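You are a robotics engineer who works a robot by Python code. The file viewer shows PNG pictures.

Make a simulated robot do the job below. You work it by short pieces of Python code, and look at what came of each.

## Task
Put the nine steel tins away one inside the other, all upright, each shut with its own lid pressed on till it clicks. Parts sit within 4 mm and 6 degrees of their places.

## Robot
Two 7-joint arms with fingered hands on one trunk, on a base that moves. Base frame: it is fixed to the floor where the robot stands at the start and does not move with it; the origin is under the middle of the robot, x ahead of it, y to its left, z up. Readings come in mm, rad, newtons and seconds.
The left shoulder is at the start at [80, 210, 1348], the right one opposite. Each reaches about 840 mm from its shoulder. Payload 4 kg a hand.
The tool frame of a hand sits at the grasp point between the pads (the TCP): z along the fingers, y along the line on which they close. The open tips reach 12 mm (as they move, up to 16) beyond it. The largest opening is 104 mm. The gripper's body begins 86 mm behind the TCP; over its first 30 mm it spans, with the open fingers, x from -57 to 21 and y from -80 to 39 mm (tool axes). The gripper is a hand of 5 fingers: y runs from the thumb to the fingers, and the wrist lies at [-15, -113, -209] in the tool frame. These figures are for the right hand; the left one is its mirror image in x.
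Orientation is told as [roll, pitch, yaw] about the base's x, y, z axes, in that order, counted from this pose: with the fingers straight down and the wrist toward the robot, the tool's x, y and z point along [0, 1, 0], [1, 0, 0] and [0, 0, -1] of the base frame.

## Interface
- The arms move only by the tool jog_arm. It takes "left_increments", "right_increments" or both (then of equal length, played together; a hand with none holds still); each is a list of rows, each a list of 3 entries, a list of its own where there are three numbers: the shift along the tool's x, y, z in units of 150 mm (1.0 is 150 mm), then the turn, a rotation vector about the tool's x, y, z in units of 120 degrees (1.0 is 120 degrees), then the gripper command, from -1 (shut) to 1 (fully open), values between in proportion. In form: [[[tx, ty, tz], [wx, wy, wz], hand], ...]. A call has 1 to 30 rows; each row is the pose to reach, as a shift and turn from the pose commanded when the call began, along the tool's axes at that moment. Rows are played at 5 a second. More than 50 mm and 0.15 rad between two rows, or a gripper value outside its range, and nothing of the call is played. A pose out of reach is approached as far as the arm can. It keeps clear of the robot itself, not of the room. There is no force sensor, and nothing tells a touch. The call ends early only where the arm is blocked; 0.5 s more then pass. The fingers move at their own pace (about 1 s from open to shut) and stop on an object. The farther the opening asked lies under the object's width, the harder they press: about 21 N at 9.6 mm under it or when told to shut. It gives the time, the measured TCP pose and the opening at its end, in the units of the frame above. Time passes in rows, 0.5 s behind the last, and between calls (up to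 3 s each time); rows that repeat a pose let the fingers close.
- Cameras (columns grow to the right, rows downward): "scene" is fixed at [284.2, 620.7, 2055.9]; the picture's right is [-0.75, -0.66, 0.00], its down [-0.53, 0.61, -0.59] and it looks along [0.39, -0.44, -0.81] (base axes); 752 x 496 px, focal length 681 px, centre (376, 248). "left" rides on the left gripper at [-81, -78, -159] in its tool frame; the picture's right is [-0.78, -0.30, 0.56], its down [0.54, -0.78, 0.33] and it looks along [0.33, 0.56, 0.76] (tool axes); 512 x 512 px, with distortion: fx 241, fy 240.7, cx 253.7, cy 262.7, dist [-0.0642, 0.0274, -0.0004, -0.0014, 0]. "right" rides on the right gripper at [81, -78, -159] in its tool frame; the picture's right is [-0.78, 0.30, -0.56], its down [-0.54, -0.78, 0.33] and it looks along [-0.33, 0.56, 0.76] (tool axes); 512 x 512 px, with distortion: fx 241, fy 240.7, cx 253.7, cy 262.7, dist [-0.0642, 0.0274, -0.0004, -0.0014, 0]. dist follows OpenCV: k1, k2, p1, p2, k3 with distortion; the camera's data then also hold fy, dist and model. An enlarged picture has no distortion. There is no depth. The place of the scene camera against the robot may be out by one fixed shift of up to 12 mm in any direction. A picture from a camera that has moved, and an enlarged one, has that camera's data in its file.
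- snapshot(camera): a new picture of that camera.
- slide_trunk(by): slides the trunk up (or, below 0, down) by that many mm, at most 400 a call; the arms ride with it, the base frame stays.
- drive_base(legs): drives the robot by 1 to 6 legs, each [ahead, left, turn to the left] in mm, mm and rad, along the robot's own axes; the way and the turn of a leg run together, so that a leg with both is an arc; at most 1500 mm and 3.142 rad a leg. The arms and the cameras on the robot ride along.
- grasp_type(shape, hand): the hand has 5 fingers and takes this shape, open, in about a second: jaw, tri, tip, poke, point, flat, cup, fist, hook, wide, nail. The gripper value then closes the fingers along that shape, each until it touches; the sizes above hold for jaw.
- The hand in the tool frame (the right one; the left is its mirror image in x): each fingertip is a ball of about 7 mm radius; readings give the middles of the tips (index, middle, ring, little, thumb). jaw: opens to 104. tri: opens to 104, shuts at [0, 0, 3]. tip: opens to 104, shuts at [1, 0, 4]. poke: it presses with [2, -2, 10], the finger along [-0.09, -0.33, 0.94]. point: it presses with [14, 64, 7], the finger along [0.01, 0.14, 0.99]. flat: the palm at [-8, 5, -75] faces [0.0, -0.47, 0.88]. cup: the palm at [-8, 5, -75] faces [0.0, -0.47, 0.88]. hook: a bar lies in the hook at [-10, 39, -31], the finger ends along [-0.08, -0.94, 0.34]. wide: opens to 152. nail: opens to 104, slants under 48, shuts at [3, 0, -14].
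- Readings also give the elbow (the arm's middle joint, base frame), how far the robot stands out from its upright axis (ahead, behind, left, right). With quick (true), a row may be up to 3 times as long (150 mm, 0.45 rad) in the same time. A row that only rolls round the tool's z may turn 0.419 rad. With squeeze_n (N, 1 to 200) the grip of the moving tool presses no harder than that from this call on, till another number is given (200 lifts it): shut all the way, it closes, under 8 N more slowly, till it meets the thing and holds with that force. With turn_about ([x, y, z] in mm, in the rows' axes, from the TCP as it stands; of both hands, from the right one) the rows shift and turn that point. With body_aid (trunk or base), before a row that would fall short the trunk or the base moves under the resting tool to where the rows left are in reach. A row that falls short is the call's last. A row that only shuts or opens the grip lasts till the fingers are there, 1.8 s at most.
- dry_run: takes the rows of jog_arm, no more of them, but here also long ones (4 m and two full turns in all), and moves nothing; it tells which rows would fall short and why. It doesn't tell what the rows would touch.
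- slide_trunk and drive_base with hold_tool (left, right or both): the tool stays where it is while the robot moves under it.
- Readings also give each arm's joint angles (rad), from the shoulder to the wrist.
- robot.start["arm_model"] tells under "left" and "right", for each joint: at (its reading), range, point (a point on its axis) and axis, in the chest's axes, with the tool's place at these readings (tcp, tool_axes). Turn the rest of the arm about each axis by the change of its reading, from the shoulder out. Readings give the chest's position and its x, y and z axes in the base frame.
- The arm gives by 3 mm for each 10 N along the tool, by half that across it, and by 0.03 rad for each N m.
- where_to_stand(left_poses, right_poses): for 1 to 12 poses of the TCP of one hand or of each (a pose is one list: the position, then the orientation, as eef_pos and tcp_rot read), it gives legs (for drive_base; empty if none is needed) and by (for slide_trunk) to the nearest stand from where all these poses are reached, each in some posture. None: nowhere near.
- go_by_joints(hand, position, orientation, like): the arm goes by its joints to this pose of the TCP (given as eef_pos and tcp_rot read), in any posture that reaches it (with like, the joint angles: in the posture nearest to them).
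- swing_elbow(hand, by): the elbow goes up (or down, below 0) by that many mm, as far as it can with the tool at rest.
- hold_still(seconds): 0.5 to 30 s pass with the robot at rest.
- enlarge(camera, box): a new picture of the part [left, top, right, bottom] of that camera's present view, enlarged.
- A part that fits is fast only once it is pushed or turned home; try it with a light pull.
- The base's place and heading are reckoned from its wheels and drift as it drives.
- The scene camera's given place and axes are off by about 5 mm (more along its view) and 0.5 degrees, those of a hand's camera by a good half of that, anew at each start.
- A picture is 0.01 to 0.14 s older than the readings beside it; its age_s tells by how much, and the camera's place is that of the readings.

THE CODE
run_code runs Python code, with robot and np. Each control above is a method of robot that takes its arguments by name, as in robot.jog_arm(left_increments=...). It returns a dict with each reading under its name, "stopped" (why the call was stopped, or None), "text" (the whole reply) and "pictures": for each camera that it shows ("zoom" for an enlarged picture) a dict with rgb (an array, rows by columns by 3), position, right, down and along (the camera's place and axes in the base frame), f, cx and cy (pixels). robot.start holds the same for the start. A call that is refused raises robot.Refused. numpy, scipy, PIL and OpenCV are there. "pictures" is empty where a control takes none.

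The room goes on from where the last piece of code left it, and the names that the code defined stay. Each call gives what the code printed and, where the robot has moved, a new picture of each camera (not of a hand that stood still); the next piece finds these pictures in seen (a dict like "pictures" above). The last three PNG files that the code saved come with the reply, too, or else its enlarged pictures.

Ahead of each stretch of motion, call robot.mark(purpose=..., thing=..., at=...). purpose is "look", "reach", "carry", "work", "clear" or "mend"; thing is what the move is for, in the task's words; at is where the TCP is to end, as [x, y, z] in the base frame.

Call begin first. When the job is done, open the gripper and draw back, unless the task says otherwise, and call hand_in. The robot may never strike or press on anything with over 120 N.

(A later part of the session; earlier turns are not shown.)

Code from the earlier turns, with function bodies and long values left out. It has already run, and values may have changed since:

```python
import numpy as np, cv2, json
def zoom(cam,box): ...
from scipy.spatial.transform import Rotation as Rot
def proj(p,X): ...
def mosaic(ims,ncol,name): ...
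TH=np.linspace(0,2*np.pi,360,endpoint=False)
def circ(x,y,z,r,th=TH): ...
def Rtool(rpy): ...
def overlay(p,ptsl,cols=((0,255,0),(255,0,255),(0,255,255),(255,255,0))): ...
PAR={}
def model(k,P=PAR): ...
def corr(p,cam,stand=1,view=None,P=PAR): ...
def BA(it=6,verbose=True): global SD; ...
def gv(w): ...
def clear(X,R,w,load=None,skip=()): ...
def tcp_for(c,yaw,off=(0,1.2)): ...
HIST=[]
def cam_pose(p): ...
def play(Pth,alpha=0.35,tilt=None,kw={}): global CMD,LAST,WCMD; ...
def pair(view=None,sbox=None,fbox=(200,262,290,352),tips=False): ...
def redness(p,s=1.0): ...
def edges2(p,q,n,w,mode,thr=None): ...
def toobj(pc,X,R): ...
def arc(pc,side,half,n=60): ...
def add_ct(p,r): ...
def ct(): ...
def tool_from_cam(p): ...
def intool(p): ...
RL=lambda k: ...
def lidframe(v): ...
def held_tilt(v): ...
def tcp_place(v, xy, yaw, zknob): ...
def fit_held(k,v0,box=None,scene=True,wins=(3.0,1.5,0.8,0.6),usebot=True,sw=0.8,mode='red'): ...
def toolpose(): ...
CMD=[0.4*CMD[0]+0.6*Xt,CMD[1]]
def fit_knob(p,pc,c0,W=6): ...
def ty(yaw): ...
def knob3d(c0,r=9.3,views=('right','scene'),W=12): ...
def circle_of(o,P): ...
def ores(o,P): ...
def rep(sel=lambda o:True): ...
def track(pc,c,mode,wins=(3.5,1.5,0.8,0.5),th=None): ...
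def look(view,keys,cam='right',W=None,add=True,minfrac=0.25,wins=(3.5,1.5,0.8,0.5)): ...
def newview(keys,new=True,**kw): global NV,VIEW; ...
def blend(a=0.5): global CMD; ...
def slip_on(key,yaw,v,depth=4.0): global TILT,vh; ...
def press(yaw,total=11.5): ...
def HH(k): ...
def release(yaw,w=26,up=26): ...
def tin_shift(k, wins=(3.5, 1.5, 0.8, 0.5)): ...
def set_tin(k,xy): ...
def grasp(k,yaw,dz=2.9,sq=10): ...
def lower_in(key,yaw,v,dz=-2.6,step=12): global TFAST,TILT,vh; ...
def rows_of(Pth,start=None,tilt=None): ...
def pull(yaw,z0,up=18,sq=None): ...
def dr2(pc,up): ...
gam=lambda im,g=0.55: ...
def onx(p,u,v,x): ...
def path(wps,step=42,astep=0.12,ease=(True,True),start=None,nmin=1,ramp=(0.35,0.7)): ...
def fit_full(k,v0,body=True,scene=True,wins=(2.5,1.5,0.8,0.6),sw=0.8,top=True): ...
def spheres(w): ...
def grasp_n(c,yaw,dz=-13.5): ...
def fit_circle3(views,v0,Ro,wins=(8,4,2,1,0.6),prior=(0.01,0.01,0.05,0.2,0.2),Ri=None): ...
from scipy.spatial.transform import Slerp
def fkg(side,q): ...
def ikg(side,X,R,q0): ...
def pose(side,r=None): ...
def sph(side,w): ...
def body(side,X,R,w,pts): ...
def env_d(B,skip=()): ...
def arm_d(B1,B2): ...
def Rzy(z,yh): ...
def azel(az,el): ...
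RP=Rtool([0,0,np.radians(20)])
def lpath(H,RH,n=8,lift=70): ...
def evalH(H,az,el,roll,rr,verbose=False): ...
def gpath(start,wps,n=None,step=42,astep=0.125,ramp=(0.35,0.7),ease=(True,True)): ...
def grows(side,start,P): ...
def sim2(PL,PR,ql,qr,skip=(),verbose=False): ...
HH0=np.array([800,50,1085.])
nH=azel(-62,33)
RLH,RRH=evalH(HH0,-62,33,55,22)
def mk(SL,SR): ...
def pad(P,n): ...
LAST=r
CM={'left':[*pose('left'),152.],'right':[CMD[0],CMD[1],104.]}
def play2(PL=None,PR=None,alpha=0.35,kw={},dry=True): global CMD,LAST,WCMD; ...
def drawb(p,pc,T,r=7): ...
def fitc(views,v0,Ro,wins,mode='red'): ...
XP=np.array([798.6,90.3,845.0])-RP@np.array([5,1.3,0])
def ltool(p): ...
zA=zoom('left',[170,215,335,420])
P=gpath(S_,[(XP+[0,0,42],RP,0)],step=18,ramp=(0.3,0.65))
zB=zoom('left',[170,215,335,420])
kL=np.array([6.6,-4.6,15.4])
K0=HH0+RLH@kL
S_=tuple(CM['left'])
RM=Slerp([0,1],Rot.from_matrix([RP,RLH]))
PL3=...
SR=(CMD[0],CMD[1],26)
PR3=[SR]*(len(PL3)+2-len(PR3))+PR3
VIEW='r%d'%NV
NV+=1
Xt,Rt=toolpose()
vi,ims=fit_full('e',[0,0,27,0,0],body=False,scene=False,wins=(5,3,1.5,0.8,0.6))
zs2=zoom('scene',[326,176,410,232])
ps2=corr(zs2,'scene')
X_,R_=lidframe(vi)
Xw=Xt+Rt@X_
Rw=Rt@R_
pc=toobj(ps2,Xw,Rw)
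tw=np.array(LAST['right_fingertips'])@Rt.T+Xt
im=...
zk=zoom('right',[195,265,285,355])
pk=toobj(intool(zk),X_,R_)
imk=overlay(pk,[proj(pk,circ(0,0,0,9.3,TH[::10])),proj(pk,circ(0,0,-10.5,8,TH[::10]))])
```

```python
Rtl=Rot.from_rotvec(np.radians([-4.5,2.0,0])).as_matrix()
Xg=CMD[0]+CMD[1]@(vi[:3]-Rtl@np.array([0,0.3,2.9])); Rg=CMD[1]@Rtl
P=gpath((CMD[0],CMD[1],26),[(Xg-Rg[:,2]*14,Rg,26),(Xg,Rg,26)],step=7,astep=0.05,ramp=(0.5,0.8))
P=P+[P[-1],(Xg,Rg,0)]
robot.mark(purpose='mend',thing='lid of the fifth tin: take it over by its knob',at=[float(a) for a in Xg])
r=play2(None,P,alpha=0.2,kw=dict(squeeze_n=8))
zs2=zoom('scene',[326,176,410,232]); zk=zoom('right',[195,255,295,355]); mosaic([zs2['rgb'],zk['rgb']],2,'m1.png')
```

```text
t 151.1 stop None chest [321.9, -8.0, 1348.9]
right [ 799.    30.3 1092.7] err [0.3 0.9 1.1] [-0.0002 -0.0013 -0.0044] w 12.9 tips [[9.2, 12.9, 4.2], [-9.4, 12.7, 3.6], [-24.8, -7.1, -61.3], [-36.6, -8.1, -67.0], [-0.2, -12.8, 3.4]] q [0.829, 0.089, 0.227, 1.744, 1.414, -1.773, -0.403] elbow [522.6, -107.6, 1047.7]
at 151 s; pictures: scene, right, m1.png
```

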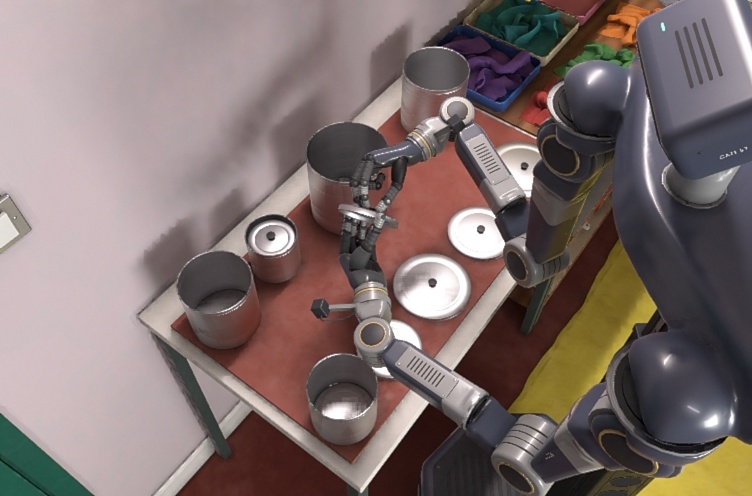

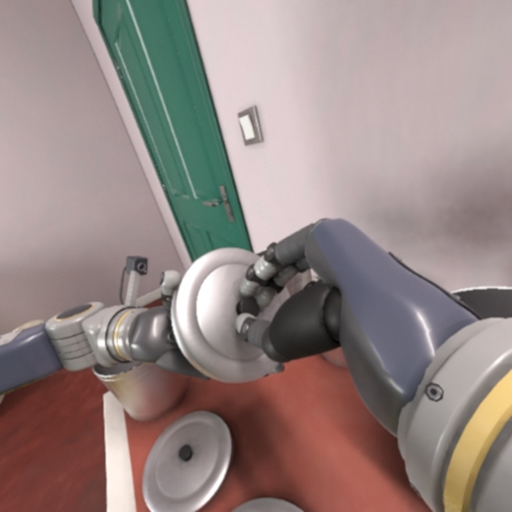

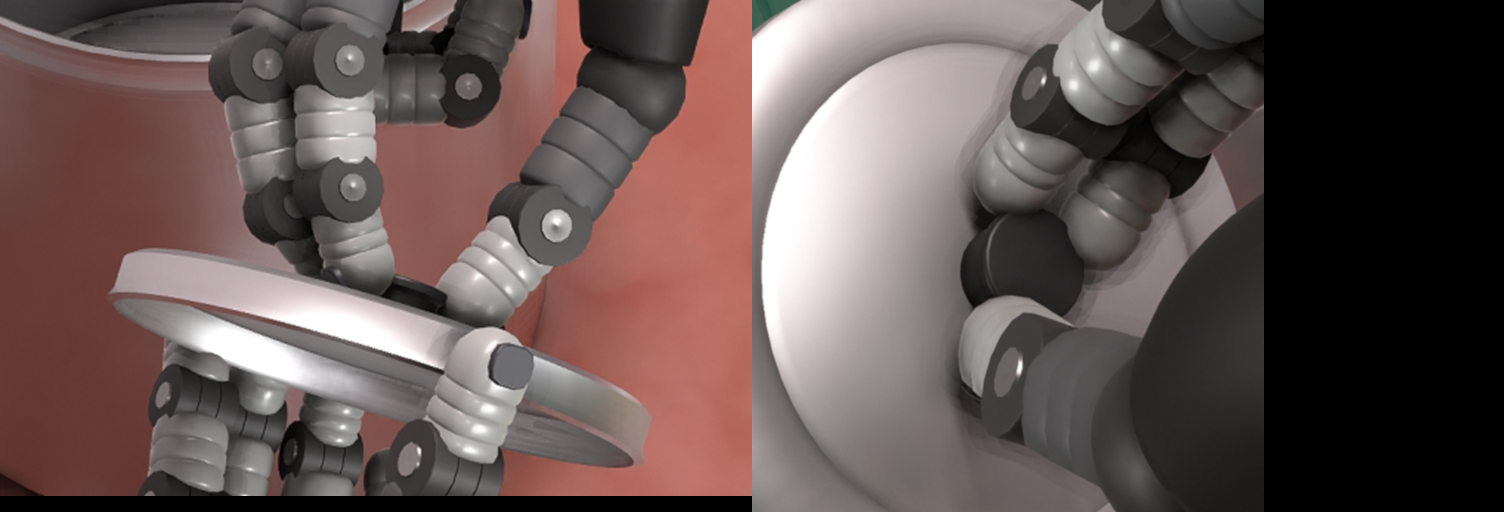

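```python
add_ct(seen['right'],LAST); VIEW='r%d'%NV; NV+=1
v_,ims=fit_full('e',[0,0,3,0,0],body=False,scene=False,wins=(3,1.5,0.8,0.6))
X_,R_=lidframe(v_); pk=toobj(intool(zk),X_,R_)
imk=overlay(pk,[proj(pk,circ(0,0,0,9.3,TH[::10])),proj(pk,circ(0,0,-10.5,8,TH[::10]))])
mosaic([ims[0],imk],2,'m1.png')
tt=(np.array(LAST['right_fingertips'])[[0,1,4]]-X_)@R_; print(tt.round(1),np.hypot(tt[:,0],tt[:,1]).round(1))
for h in HIST[-60:]:
    r_=h[2]
    if r_['right_shape']=='tri' and r_['right_width']<20: print(r_['time_s'],r_['right_width'],[r_['right_fingertips'][i] for i in (0,1,4)])
```

```text
inliers ['14/21', '31/35', '45/46']
knob top in tool [0.36 0.95 4.08] tilt deg [-1.58 -1.18] scene shift [0. 0. 0.] | world skirt [ 791.1   50.8 1079.9] foot  axis deg [ 18.4 -46.1]
[[  8.8 -11.9  -0.3]
 [ -9.8 -11.8  -0. ]
 [ -0.6  13.7   1. ]] [14.9 15.3 13.7]
14.0 12.1 [[8.6, 7.4, 4.2], [-8.7, 10.2, 3.5], [0.2, -20.6, 3.0]]
15.5 6.7 [[6.2, 8.3, 5.0], [-10.8, 7.6, 4.5], [0.1, -17.1, 3.3]]
19.1 5.7 [[7.2, 5.3, 4.6], [-10.0, 8.1, 4.4], [-3.6, -16.9, 2.3]]
20.4 6.7 [[8.5, 6.2, 4.5], [-8.8, 8.3, 4.3], [-1.1, -18.1, 3.0]]
22.1 6.2 [[8.5, 6.2, 4.5], [-8.8, 8.3, 4.3], [-1.1, -18.1, 3.0]]
23.5 7.4 [[9.6, 5.5, 5.4], [-8.9, 7.3, 3.7], [0.0, -19.3, 3.1]]
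25.0 6.5 [[9.6, 5.5, 3.7], [-8.7, 7.8, 5.2], [0.1, -18.5, 3.3]]
28.6 7.0 [[9.0, 4.7, 4.3], [-8.8, 9.2, 3.6], [-1.1, -18.2, 1.6]]
30.9 8.3 [[7.2, 5.5, 4.0], [-9.8, 7.7, 3.6], [-0.2, -18.5, 2.9]]
39.3 12.6 [[9.1, 13.0, 3.9], [-9.4, 12.0, 4.3], [-0.6, -15.6, 3.4]]
40.6 12.0 [[9.1, 13.0, 3.9], [-9.4, 12.0, 4.3], [0.8, -14.1, 3.8]]
44.2 11.3 [[9.1, 13.0, 3.9], [-9.9, 11.0, 4.4], [1.9, -13.7, 3.5]]
45.7 11.2 [[7.4, 12.8, 4.3], [-9.9, 11.0, 4.4], [0.4, -13.8, 3.6]]
47.1 11.3 [[8.3, 10.3, 2.4], [-8.4, 10.0, 3.3], [0.1, -14.8, 3.4]]
48.6 10.5 [[8.8, 12.0, 3.9], [-7.7, 11.9, 3.6], [0.1, -14.6, 2.7]]
50.8 10.7 [[8.8, 12.0, 3.9], [-8.9, 11.5, 3.0], [0.1, -14.6, 2.7]]
53.1 10.7 [[8.8, 12.0, 3.9], [-8.9, 11.5, 3.0], [0.1, -14.6, 2.7]]
53.6 10.9 [[8.8, 12.0, 3.9], [-8.9, 11.5, 3.0], [0.1, -14.6, 2.7]]
59.3 12.9 [[9.2, 13.6, 4.1], [-9.5, 14.5, 4.3], [0.0, -11.6, 2.4]]
60.7 12.1 [[9.2, 13.6, 4.1], [-9.2, 13.4, 4.5], [0.0, -11.6, 2.4]]
62.6 12.0 [[8.5, 13.2, 3.3], [-9.2, 13.4, 4.5], [-2.0, -13.4, 2.7]]
64.1 12.0 [[8.5, 13.2, 3.3], [-9.2, 13.4, 4.5], [-2.0, -13.4, 2.7]]
65.8 13.1 [[8.1, 11.1, 4.0], [-9.0, 11.6, 3.0], [-1.2, -14.4, 3.1]]
67.2 11.4 [[8.5, 13.2, 4.1], [-8.8, 12.7, 4.4], [1.4, -12.4, 2.6]]
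70.8 11.7 [[8.5, 13.2, 4.1], [-9.3, 13.3, 4.1], [-0.2, -13.1, 3.3]]
73.3 11.7 [[8.4, 13.1, 3.0], [-9.6, 11.4, 4.3], [-0.2, -13.1, 3.3]]
81.2 13.2 [[8.6, 13.0, 4.7], [-8.6, 12.7, 3.0], [0.6, -13.6, 3.1]]
82.7 13.2 [[8.2, 12.1, 2.5], [-8.6, 12.7, 3.0], [0.6, -13.6, 3.1]]
86.1 11.4 [[9.1, 12.4, 4.5], [-9.0, 13.0, 4.6], [0.3, -14.2, 2.5]]
87.6 12.4 [[9.1, 12.4, 4.5], [-8.8, 13.0, 3.0], [-0.5, -13.3, 3.4]]
89.2 13.1 [[9.1, 12.4, 4.5], [-8.3, 13.1, 2.5], [0.4, -13.7, 2.9]]
90.9 5.7 [[7.4, 6.3, 3.2], [-9.4, 8.6, 3.2], [0.2, -5.3, 1.0]]
93.5 13.4 [[9.1, 10.5, 5.2], [-7.5, 14.7, 4.4], [0.4, -17.7, 3.3]]
94.4 12.5 [[10.0, 9.4, 3.0], [-9.0, 11.2, 2.9], [0.6, -13.9, 1.2]]
95.9 7.1 [[7.9, 7.0, 2.1], [-9.4, 8.4, 2.6], [0.6, -6.9, 0.8]]
at 151 s; pictures: m1.png
```

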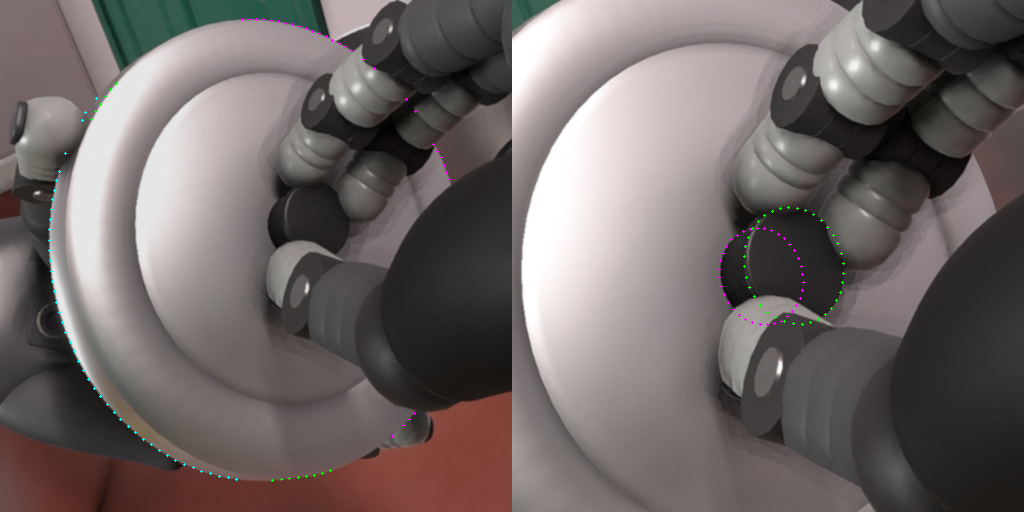

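```python
Xg=CMD[0]+CMD[1]@np.array([0.3,0.3,1.8]); Rg=CMD[1]@Rot.from_rotvec(np.radians([-0.7,-0.6,0])).as_matrix()
P=[(CMD[0],CMD[1],21),(Xg,Rg,21),(Xg,Rg,21),(Xg,Rg,0)]
r=play2(None,P,alpha=0,kw=dict(squeeze_n=7))
```

```text
t 153.1 stop None chest [321.9, -8.0, 1348.9]
right [ 798.6   29.7 1092.3] err [ 0.4 -1.5  1.1] [-0.0002 -0.0017  0.0014] w 14.0 tips [[8.6, 12.5, 4.1], [-8.8, 10.9, 3.5], [-25.1, -7.8, -55.2], [-36.3, -9.0, -62.0], [-0.3, -17.5, 3.2]] q [0.826, 0.077, 0.227, 1.754, 1.414, -1.756, -0.412] elbow [520.4, -107.8, 1047.9]
at 153 s; pictures: scene
```

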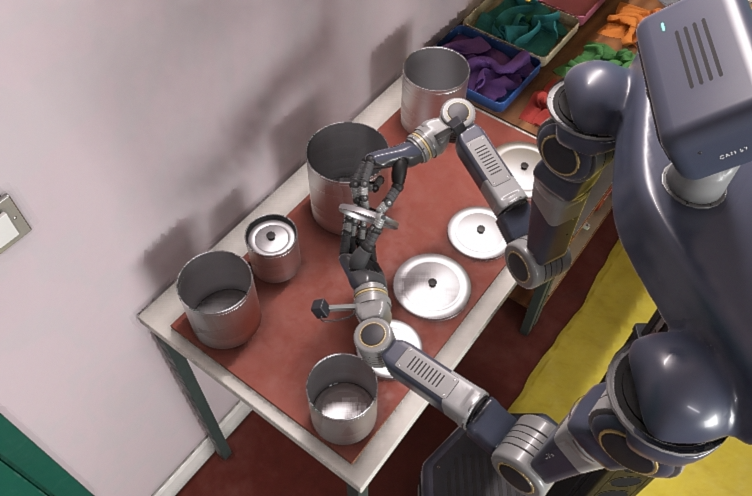

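```python
add_ct(seen['right'],LAST); VIEW='r%d'%NV; NV+=1
v_,ims=fit_full('e',[0,0,2.5,0,0],body=False,scene=False,wins=(3,1.5,0.8,0.6))
zs2=zoom('scene',[326,176,410,232]); zk=zoom('right',[195,255,295,355])
X_,R_=lidframe(v_); pk=toobj(intool(zk),X_,R_)
imk=overlay(pk,[proj(pk,circ(0,0,0,9.3,TH[::10])),proj(pk,circ(0,0,-10.5,8,TH[::10]))])
mosaic([zs2['rgb'],imk],2,'m1.png')
tt=(np.array(LAST['right_fingertips'])[[0,1,4]]-X_)@R_; print(tt.round(1),np.hypot(tt[:,0],tt[:,1]).round(1))
```

```text
inliers ['14/15', '32/37', '45/47']
knob top in tool [ 0.49 -0.41  2.7 ] tilt deg [-2.36 -0.76] scene shift [0. 0. 0.] | world skirt [ 791.5   49.3 1079.8] foot  axis deg [ 17.2 -46.8]
[[  8.1 -12.8  -1.8]
 [ -9.3 -11.3  -1.4]
 [ -0.8  17.1   0.2]] [15.2 14.6 17.1]
at 153 s; pictures: m1.png
```

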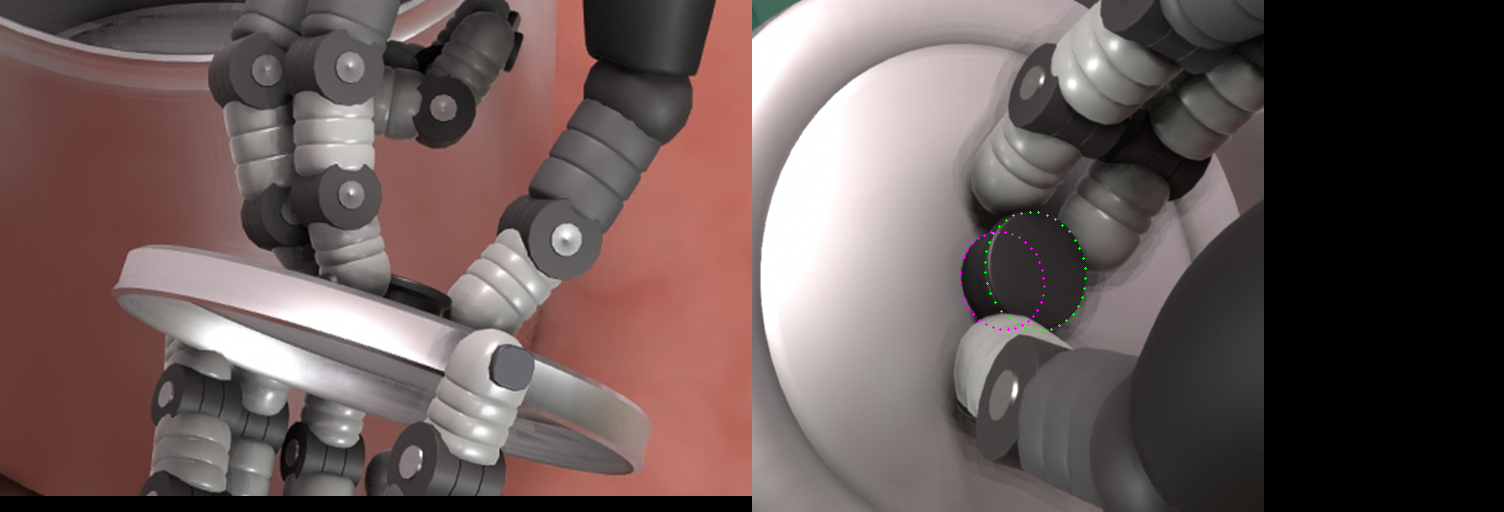

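```python
Xg=CMD[0]+CMD[1]@np.array([0,0,-0.7]); Rg=CMD[1]
r=play2(None,[(Xg,Rg,0)]*3,alpha=0)
seen['right']=robot.snapshot(camera='right')['pictures']['right']
v_,ims=fit_full('e',[0,0,3,0,0],body=False,scene=False,wins=(3,1.5,0.8,0.6))
zs2=zoom('scene',[326,176,410,232]); zk=zoom('right',[195,255,295,355])
X_,R_=lidframe(v_); pk=toobj(intool(zk),X_,R_)
imk=overlay(pk,[proj(pk,circ(0,0,0,9.3,TH[::10])),proj(pk,circ(0,0,-10.5,8,TH[::10]))])
mosaic([zs2['rgb'],imk],2,'m1.png')
tt=(np.array(LAST['right_fingertips'])[[0,1,4]]-X_)@R_; print(tt.round(1),np.hypot(tt[:,0],tt[:,1]).round(1))
```

```text
t 154.1 stop None chest [321.9, -8.0, 1348.9]
right [ 798.2   29.9 1092.3] err [-0.2 -0.8  0.7] [ 0.001  -0.0033  0.0034] w 15.7 tips [[8.1, 12.6, 2.9], [-9.1, 11.7, 2.5], [-24.8, -6.9, -62.8], [-36.2, -6.7, -67.6], [0.1, -14.5, 1.7]] q [0.826, 0.079, 0.225, 1.754, 1.414, -1.758, -0.412] elbow [517.9, -110.6, 1048.7]
  inliers ['13/18', '30/33', '47/47']
knob top in tool [ 0.31 -0.89  2.13] tilt deg [-3.29 -0.54] scene shift [0. 0. 0.] | world skirt [ 791.9   49.  1080.1] foot  axis deg [ 16.8 -47.3]
[[  7.8 -13.4  -1.5]
 [ -9.4 -12.5  -1.2]
 [ -0.2  13.6   1.2]] [15.5 15.7 13.6]
at 154 s; pictures: scene, m1.png
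```

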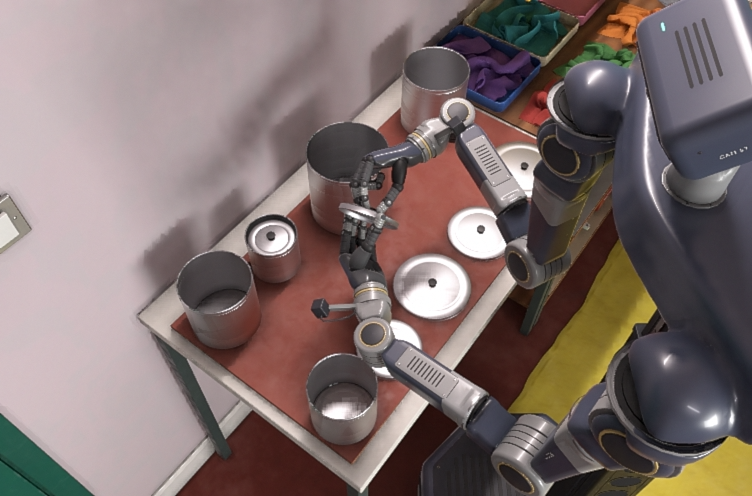

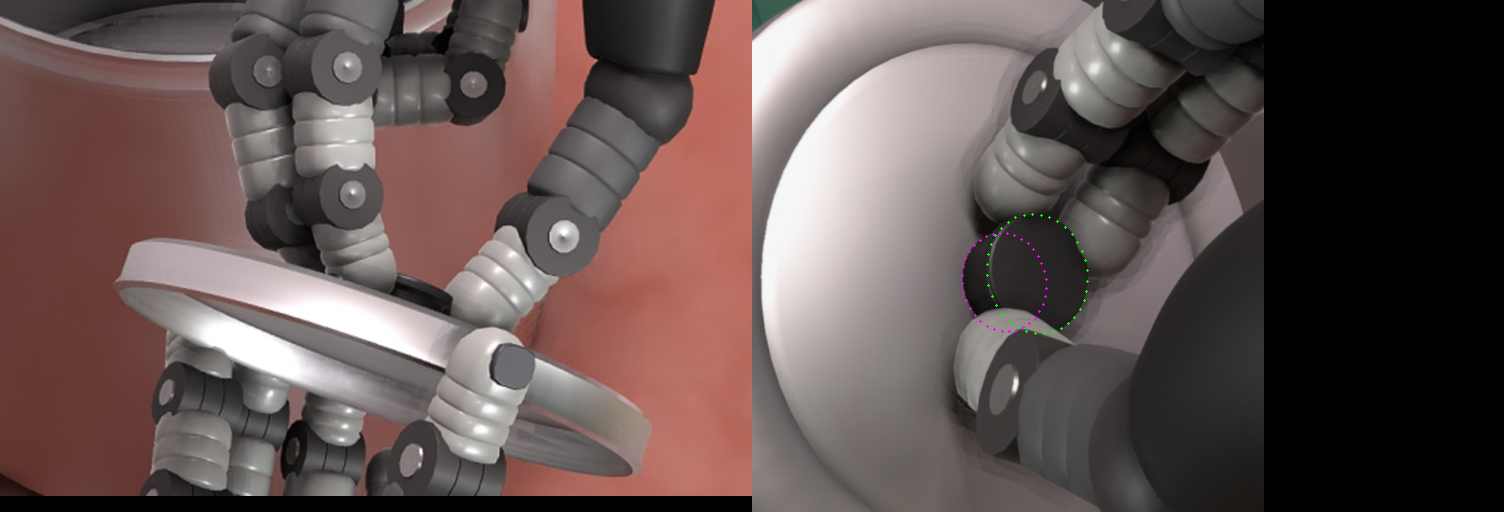

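```python
XL_,RL_,_=CM['left']
robot.mark(purpose='clear',thing='lid of the fifth tin, now in the right hand',at=[float(a) for a in XL_-RL_[:,2]*30])
P=[(XL_,RL_,138),(XL_-RL_[:,2]*3,RL_,138),(XL_-RL_[:,2]*14,RL_,138),(XL_-RL_[:,2]*26,RL_,138),(XL_-RL_[:,2]*32,RL_,138)]
r=play2(P,None,alpha=0.3)
seen['right']=robot.snapshot(camera='right')['pictures']['right']
print(LAST['right_fingertips'],LAST['right_width'])
v_,ims=fit_full('e',v_,body=False,scene=False,wins=(4,2,1.2,0.8,0.6))
zs2=zoom('scene',[326,176,410,232]); zk=zoom('right',[195,255,295,355])
X_,R_=lidframe(v_); pk=toobj(intool(zk),X_,R_)
imk=overlay(pk,[proj(pk,circ(0,0,0,9.3,TH[::10])),proj(pk,circ(0,0,-10.5,8,TH[::10]))])
mosaic([zs2['rgb'],imk],2,'m1.png')
tt=(np.array(LAST['right_fingertips'])[[0,1,4]]-X_)@R_; print(tt.round(1),np.hypot(tt[:,0],tt[:,1]).round(1))
```

```text
t 156.4 stop None chest [321.8, -8.0, 1348.9]
left [ 786.4   74.1 1066.7] err [-0.6  0.1 -0.5] [ 0.0026  0.0012 -0.0026] w 138.3 tips [[-5.9, 75.0, -7.9], [11.2, 76.0, -7.2], [28.9, 76.1, -11.8], [43.9, 69.9, -29.8], [0.4, -76.5, -7.7]] q [-0.646, 0.321, 0.01, 1.073, 1.759, -0.84, 0.806] elbow [313.6, 205.7, 1055.4]
[[8.9, 12.0, 3.7], [-9.2, 12.8, 3.1], [-25.1, -5.4, -64.9], [-36.9, -5.8, -71.1], [0.1, -14.5, 1.7]] 14.7
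  inliers ['21/22', '22/31', '37/51']
knob top in tool [ 0.83 -0.05  2.04] tilt deg [-3.53 -2.95] scene shift [0. 0. 0.] | world skirt [ 792.9   49.4 1080.1] foot  axis deg [ 15.2 -46.7]
[[  8.2 -11.9  -2. ]
 [ -9.9 -12.7  -2.4]
 [ -0.8  14.4   1.2]] [14.5 16.2 14.4]
at 156 s; pictures: scene, left, m1.png
```

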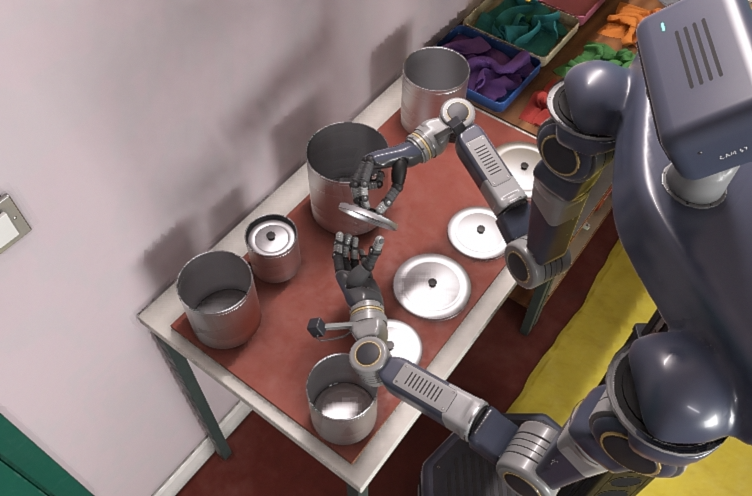

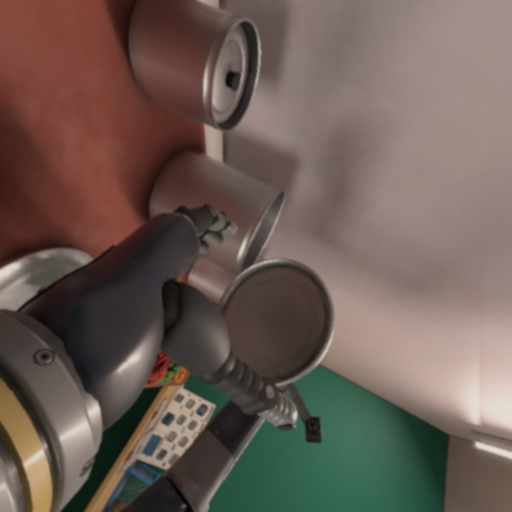

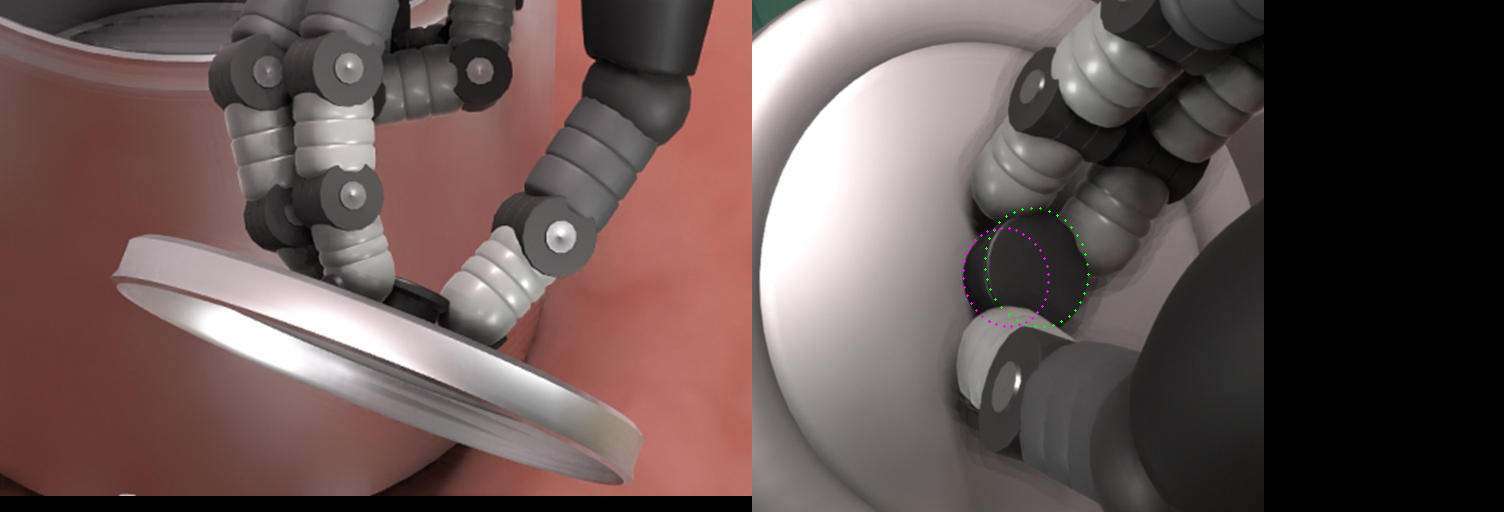

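```python
vi=v_.copy(); vi[3:5]=np.radians([-4.5,-1.5]); TILT=held_tilt(vi); cE=model('E2'); YW=25
t=tcp_place(vi,cE,YW,cE[2]+21.5+11); RE=Rtool([0,0,np.radians(YW)])@TILT; print(t)
SR=(CMD[0],CMD[1],0); RM=Slerp([0,1],Rot.from_matrix([CMD[1],RE]))
PR=gpath(SR,[(np.array([870,65,1065.]),RM(0.5).as_matrix(),0),(np.array([965,115,1005.]),RM(0.95).as_matrix(),0),(t,RE,0)],step=32,astep=0.11,ramp=(0.2,0.45,0.75))
SL=tuple(CM['left']); RPK=Rtool([0,0,np.radians(52)]); RM=Slerp([0,1],Rot.from_matrix([SL[1],RPK]))
PL=gpath(SL,[(np.array([745,150,1090.]),RM(0.2).as_matrix(),138),(np.array([620,350,1115.]),RM(0.65).as_matrix(),138),(np.array([460,520,1120.]),RPK,138)],step=45,astep=0.135)
sim2(PL,[(a,b,20) for a,b,c in PR],np.array(LAST['left_joint angles']),np.array(LAST['right_joint angles']),skip=('E',))
print(len(PL),len(PR),[clear(p[0],p[1],20,load=(58,30),skip=('E',))[0] for p in PR])
robot.mark(purpose='carry',thing='lid of tin 5 (from the smallest)',at=[float(a) for a in t])
r=play2(PL,PR,alpha=0.35)
```

```text
[989.98878146 124.19155336 967.21713905]
19 rows; arms ((52, 0, 2), 0) L ((25, 'D', 20), 0) R ((69, 'A', 3), 7) joint margins -0.0 0.26
19 15 [89, 88, 83, 76, 68, 61, 55, 51, 51, 54, 58, 43, 39, 38, 37]
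t 160.8 stop None chest [320.4, -6.9, 1349.9]
left [ 457.6  519.3 1119.7] err [-2.4 -0.7 -0.3] [-0.0026 -0.0018  0.0024] w 138.3 tips [[-5.9, 75.0, -7.9], [11.2, 76.0, -7.2], [28.9, 76.1, -11.8], [43.9, 69.9, -29.8], [0.4, -76.5, -7.7]] q [0.586, 0.476, -0.293, 2.066, 0.204, -1.866, 0.035] elbow [263.0, 320.4, 1071.8]
right [989.2 124.9 967.8] err [-0.8  0.7  0.6] [0.0068 0.0037 0.003 ] w 13.7 tips [[8.9, 12.0, 3.7], [-9.2, 12.4, 3.9], [-25.1, -5.4, -64.9], [-36.9, -5.8, -71.1], [0.1, -14.5, 1.7]] q [0.447, 0.581, -0.23, 1.272, 0.12, -1.265, 0.075] elbow [657.9, -77.7, 1085.4]
at 161 s; pictures: scene, right, left
```

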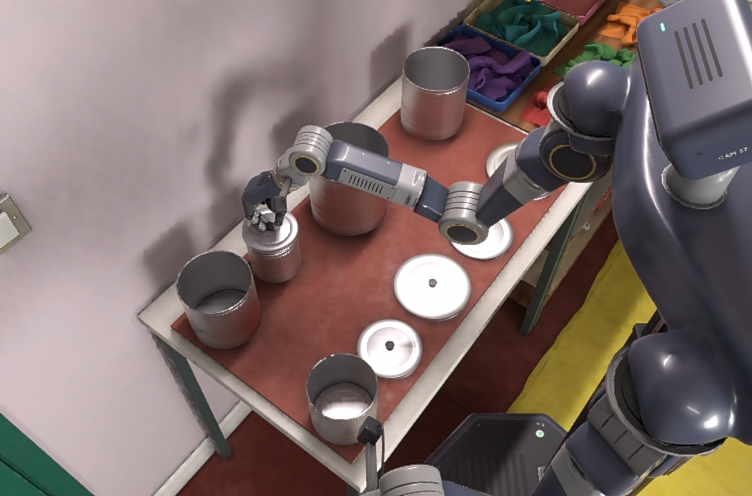

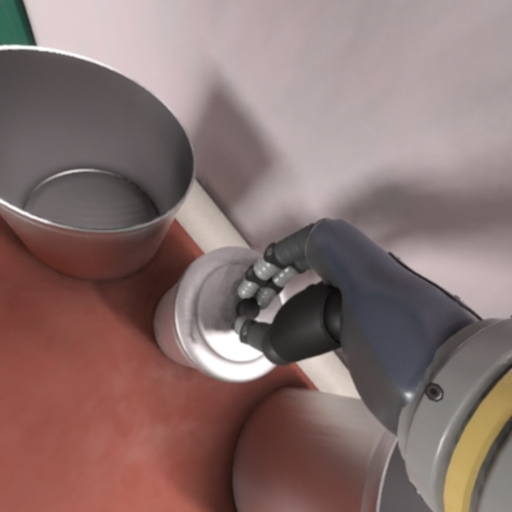

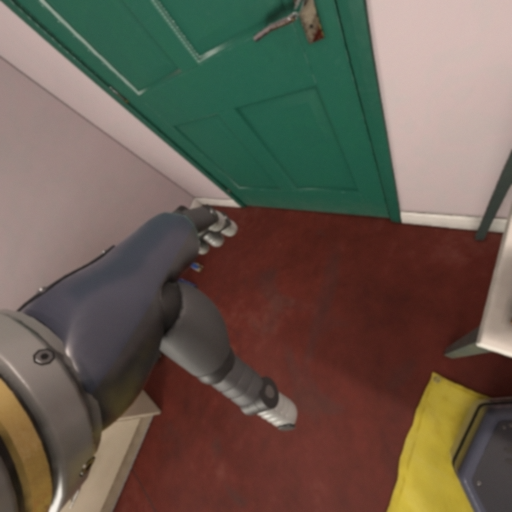

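```python
ims=newview(['C','A'])
vi,ims2=fit_full('e',vi,body=False,wins=(4,2,1.2,0.8,0.6))
print(model('E2'))
mosaic(ims+ims2,2,'m1.png')
```

```text
r45 C 110 shift [-0.8 -0.5] OK
  r45 A 16 shift [ 0.5 -0.6] dropped
r45C:0.18mm
r45 [ 0.8723  0.8154 -0.1474 -0.0004  0.0002 -0.0004] tool [989.7 125.3 967.6] read [989.2, 124.9, 967.8] cmd [989.7 124.4 967.4] knob z 850.92
  inliers ['53/56', '29/32', '37/41']
  inliers ['48/48', '48/53', '45/51']
knob top in tool [ 0.43 -0.12  3.09] tilt deg [-5.51 -1.01] scene shift [-0.8 -0.   0.3] | world skirt [989.4 126.1 943.1] foot  axis deg [-0.6 -1.2]
[989.43303964 124.87552888 932.73335957  51.659555  ]
at 161 s; pictures: m1.png
```

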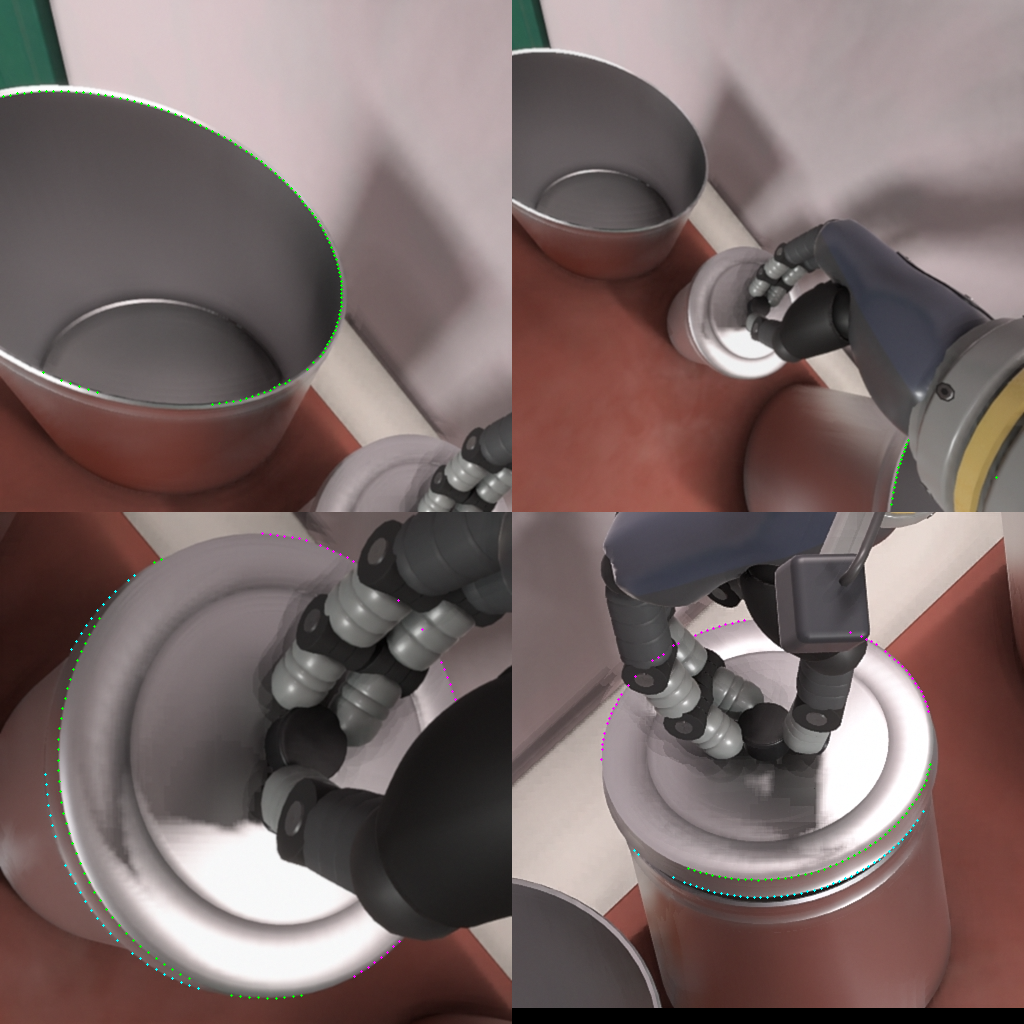

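```python
r=slip_on('E2',YW,vi)
f1,s1=pair(fbox=(150,235,300,390))
```

```text
target [990.  124.6 957.3] from [989.7 124.9 967.5]
t 162.2 stop None pos [989.2, 125.2, 953.8] rot [0.023, 0.098, 0.439] w 13.7 
 tips [[8.9, 12.0, 3.7], [-9.2, 12.4, 3.9], [0.1, -14.5, 1.7]] q [0.442, 0.581, -0.234, 1.229, 0.11, -1.241, 0.077] elbow [657.9, -75.6, 1085.9] chest [320.4, -6.9, 1349.9] base [319.1, -5.4, 0.722]
 err [-0.8  0.6  0.5] [0.004  0.0039 0.0013]
at 162 s; pictures: scene, right, m1.png
```

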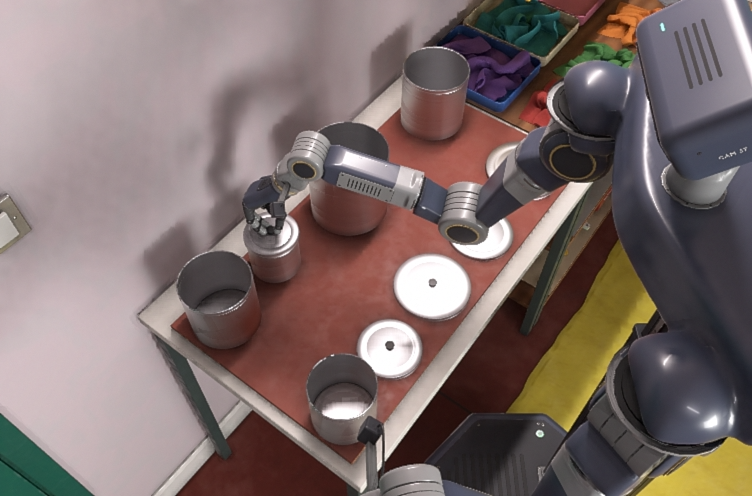

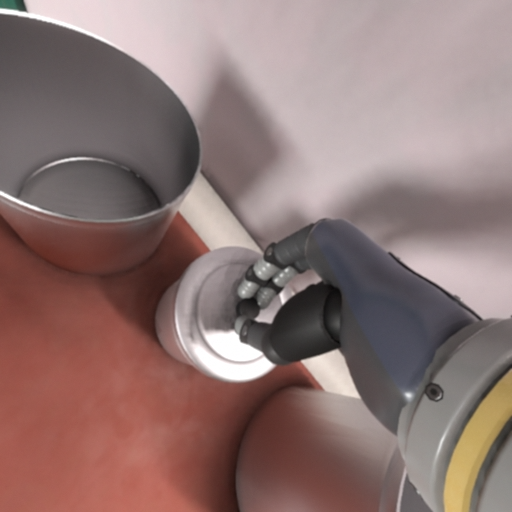

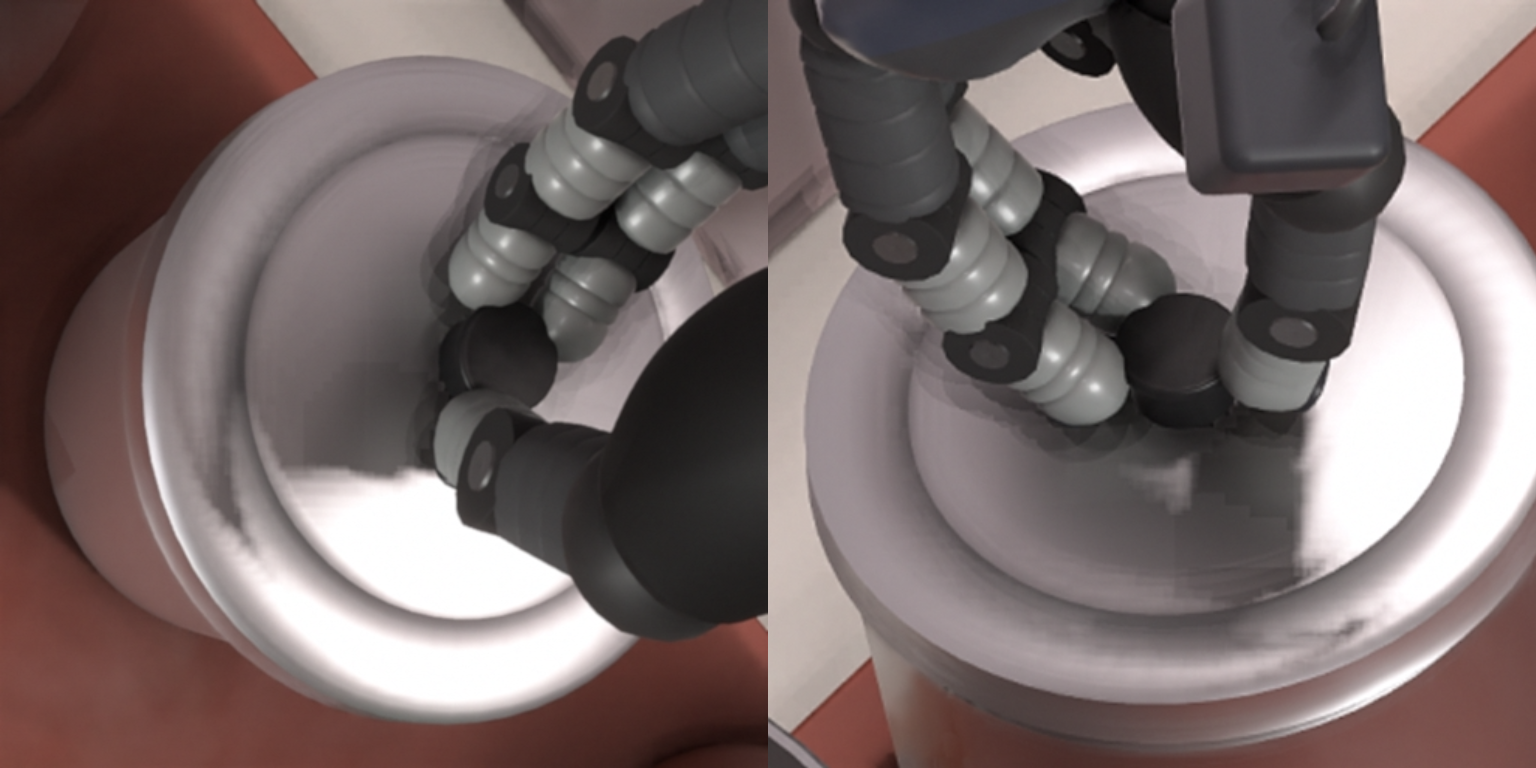

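```python
ims=newview(['C'])
v_,ims2=fit_full('e',vi,body=False,wins=(3,1.5,0.8,0.6))
mosaic(ims2,2,'m1.png')
```

```text
r46 C 111 shift [-1.7  0. ] OK
r46C:0.17mm
r46 [ 1.0341 -0.0142  0.3907 -0.0002 -0.0008 -0.001 ] tool [990.2 125.2 953.2] read [989.2, 125.2, 953.8] cmd [990.  124.6 953.3] knob z 850.95
  inliers ['57/58', '24/27', '41/41']
  inliers ['53/53', '39/51', '31/44']
knob top in tool [ 0.4  -0.12  3.09] tilt deg [-5.51 -0.97] scene shift [-0.9 -0.2  0.2] | world skirt [989.6 125.5 928.6] foot  axis deg [ 0.  -0.2]
at 162 s; pictures: m1.png
```

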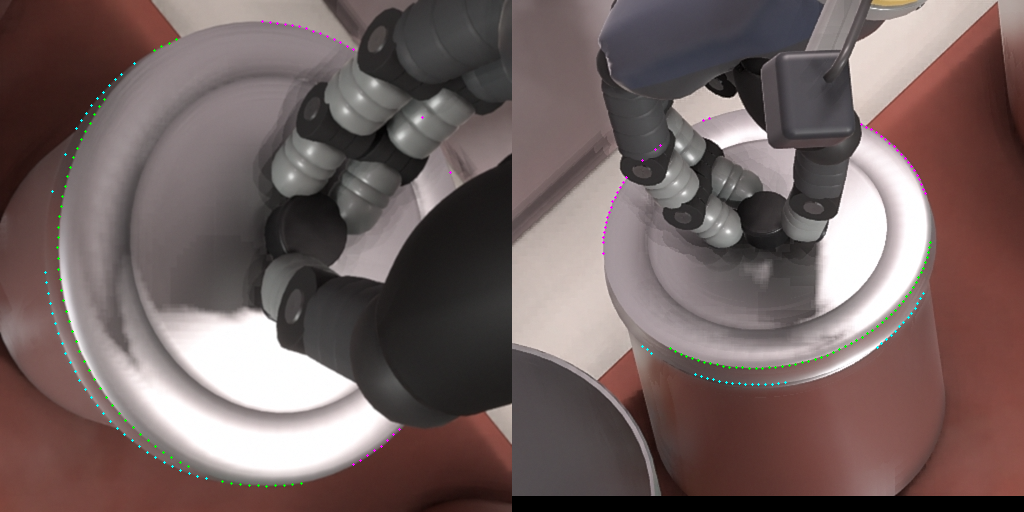

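```python
r=press(YW,13.5)
```

```text
t 164.0 stop None pos [992.1, 124.5, 947.9] rot [0.021, 0.08, 0.44] w 14.4 
 tips [[8.9, 10.9, 3.0], [-9.3, 10.9, 2.9], [-0.3, -16.2, 3.0]] q [0.44, 0.578, -0.232, 1.21, 0.112, -1.204, 0.073] elbow [655.3, -77.0, 1087.3] chest [318.3, -8.3, 1350.4] base [319.0, -5.4, 0.722]
 err [ 2.1 -0.1  8.1] [ 0.0098 -0.0132  0.0025]
at 164 s; pictures: scene, right
```

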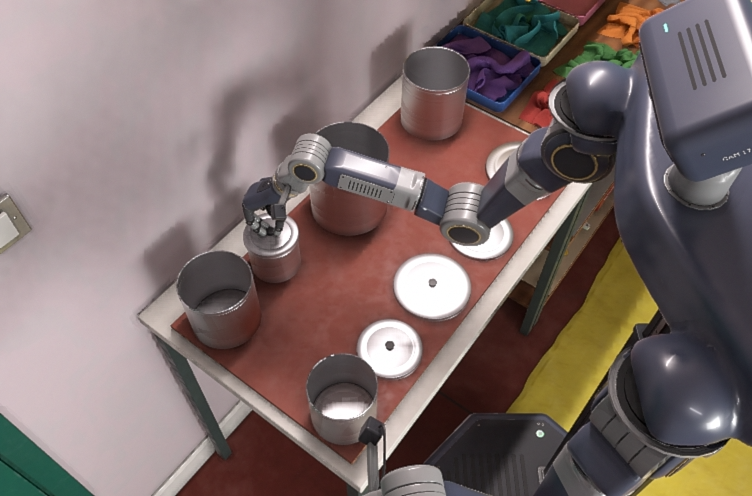

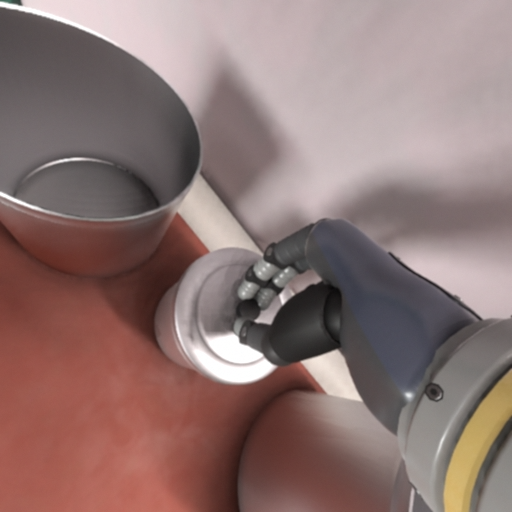

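```python
ims=newview(['C'])
v_,ims2=fit_full('e',vi,body=False,wins=(3,1.5,0.8,0.6))
mosaic(ims2,2,'m1.png')
```

```text
r47 C 88 shift [1.  1.4] OK
r47C:0.10mm
r47 [-0.1869 -0.6277 -0.364  -0.0009  0.0008 -0.0001] tool [991.6 125.5 949. ] read [992.1, 124.5, 947.9] cmd [990.  124.6 939.8] knob z 850.94
  inliers ['56/58', '29/34', '43/44']
  inliers ['52/52', '39/51', '52/54']
knob top in tool [ 0.36 -1.32  2.04] tilt deg [-4.38 -0.94] scene shift [-0.3  0.4  0.4] | world skirt [989.9 125.3 925.6] foot  axis deg [ 0.4 -0.2]
at 164 s; pictures: m1.png
```

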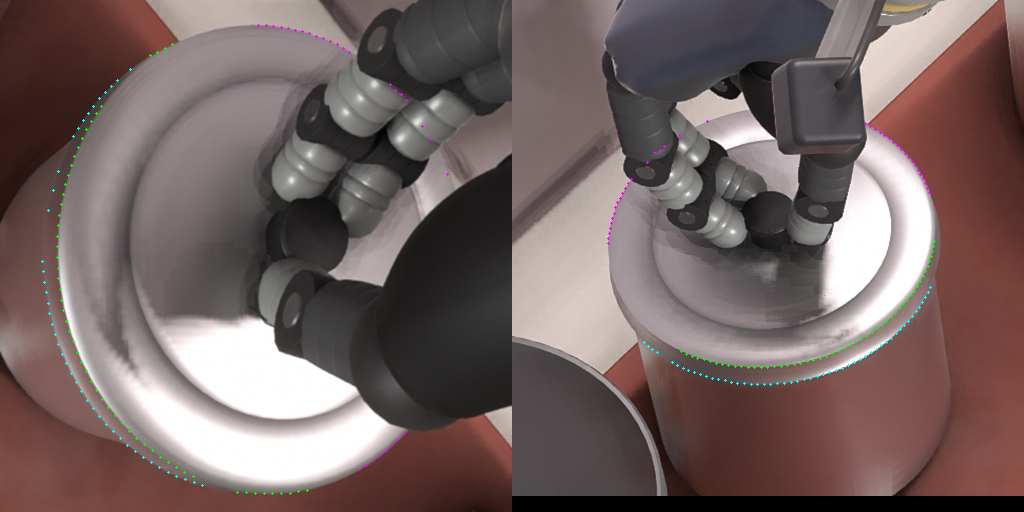

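```python
X=CMD[0].copy()
r=play([[X[0],X[1],z,YW,0] for z in (944.5,948,950.3,952.3)],alpha=0)
```

```text
t 165.4 stop None pos [990.8, 124.3, 952.2] rot [0.022, 0.097, 0.441] w 14.0 
 tips [[10.0, 13.0, 4.0], [-10.6, 12.4, 3.9], [0.1, -13.0, 1.9]] q [0.44, 0.581, -0.232, 1.225, 0.11, -1.237, 0.073] elbow [659.1, -78.4, 1085.5] chest [320.8, -7.1, 1349.6] base [319.1, -5.4, 0.722]
 err [ 0.8 -0.3 -0.1] [0.0035 0.0026 0.0034]
at 165 s; pictures: scene, right
```

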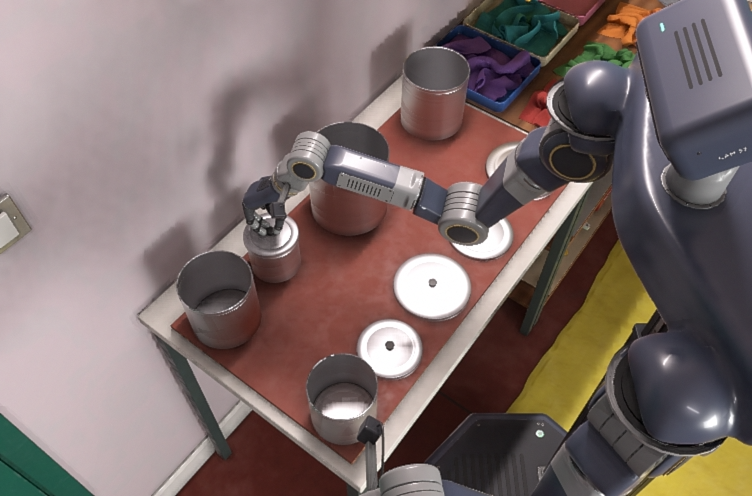

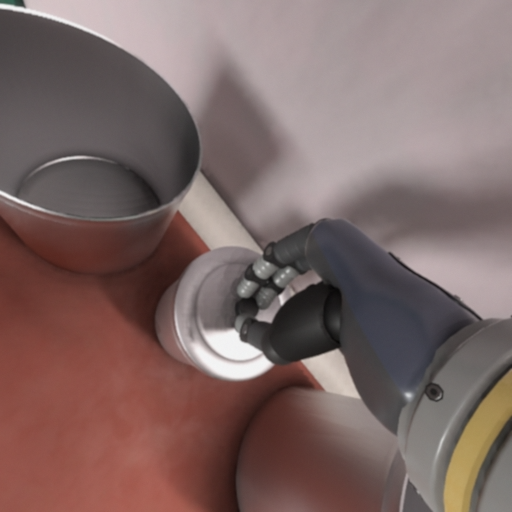

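```python
seen['right']=robot.snapshot(camera='right')['pictures']['right']
ims=newview(['C'])
v_,ims2=fit_full('e',v_+np.array([0,1,2,0,0]),body=True,wins=(3,1.5,0.8,0.6))
mosaic(ims2,2,'m1.png')
```

```text
r48 C 100 shift [-0.2 -1.1] OK
r48C:0.16mm
r48 [ 0.4032  1.2091 -0.1282  0.      0.0004  0.0002] tool [990.2 124.5 951.8] read [990.8, 124.3, 952.2] cmd [990.  124.6 952.3] knob z 850.97
  inliers ['56/60', '27/32', '37/39', '54/54']
  inliers ['51/51', '39/50', '51/54', '51/52']
knob top in tool [0.77 0.76 4.92] tilt deg [-5.5  -1.17] scene shift [-1.1  0.6  0.8] | world skirt [990.  125.4 925.4] foot [989.9 125.4 829.5] axis deg [ 0.1 -0. ]
at 165 s; pictures: m1.png
```

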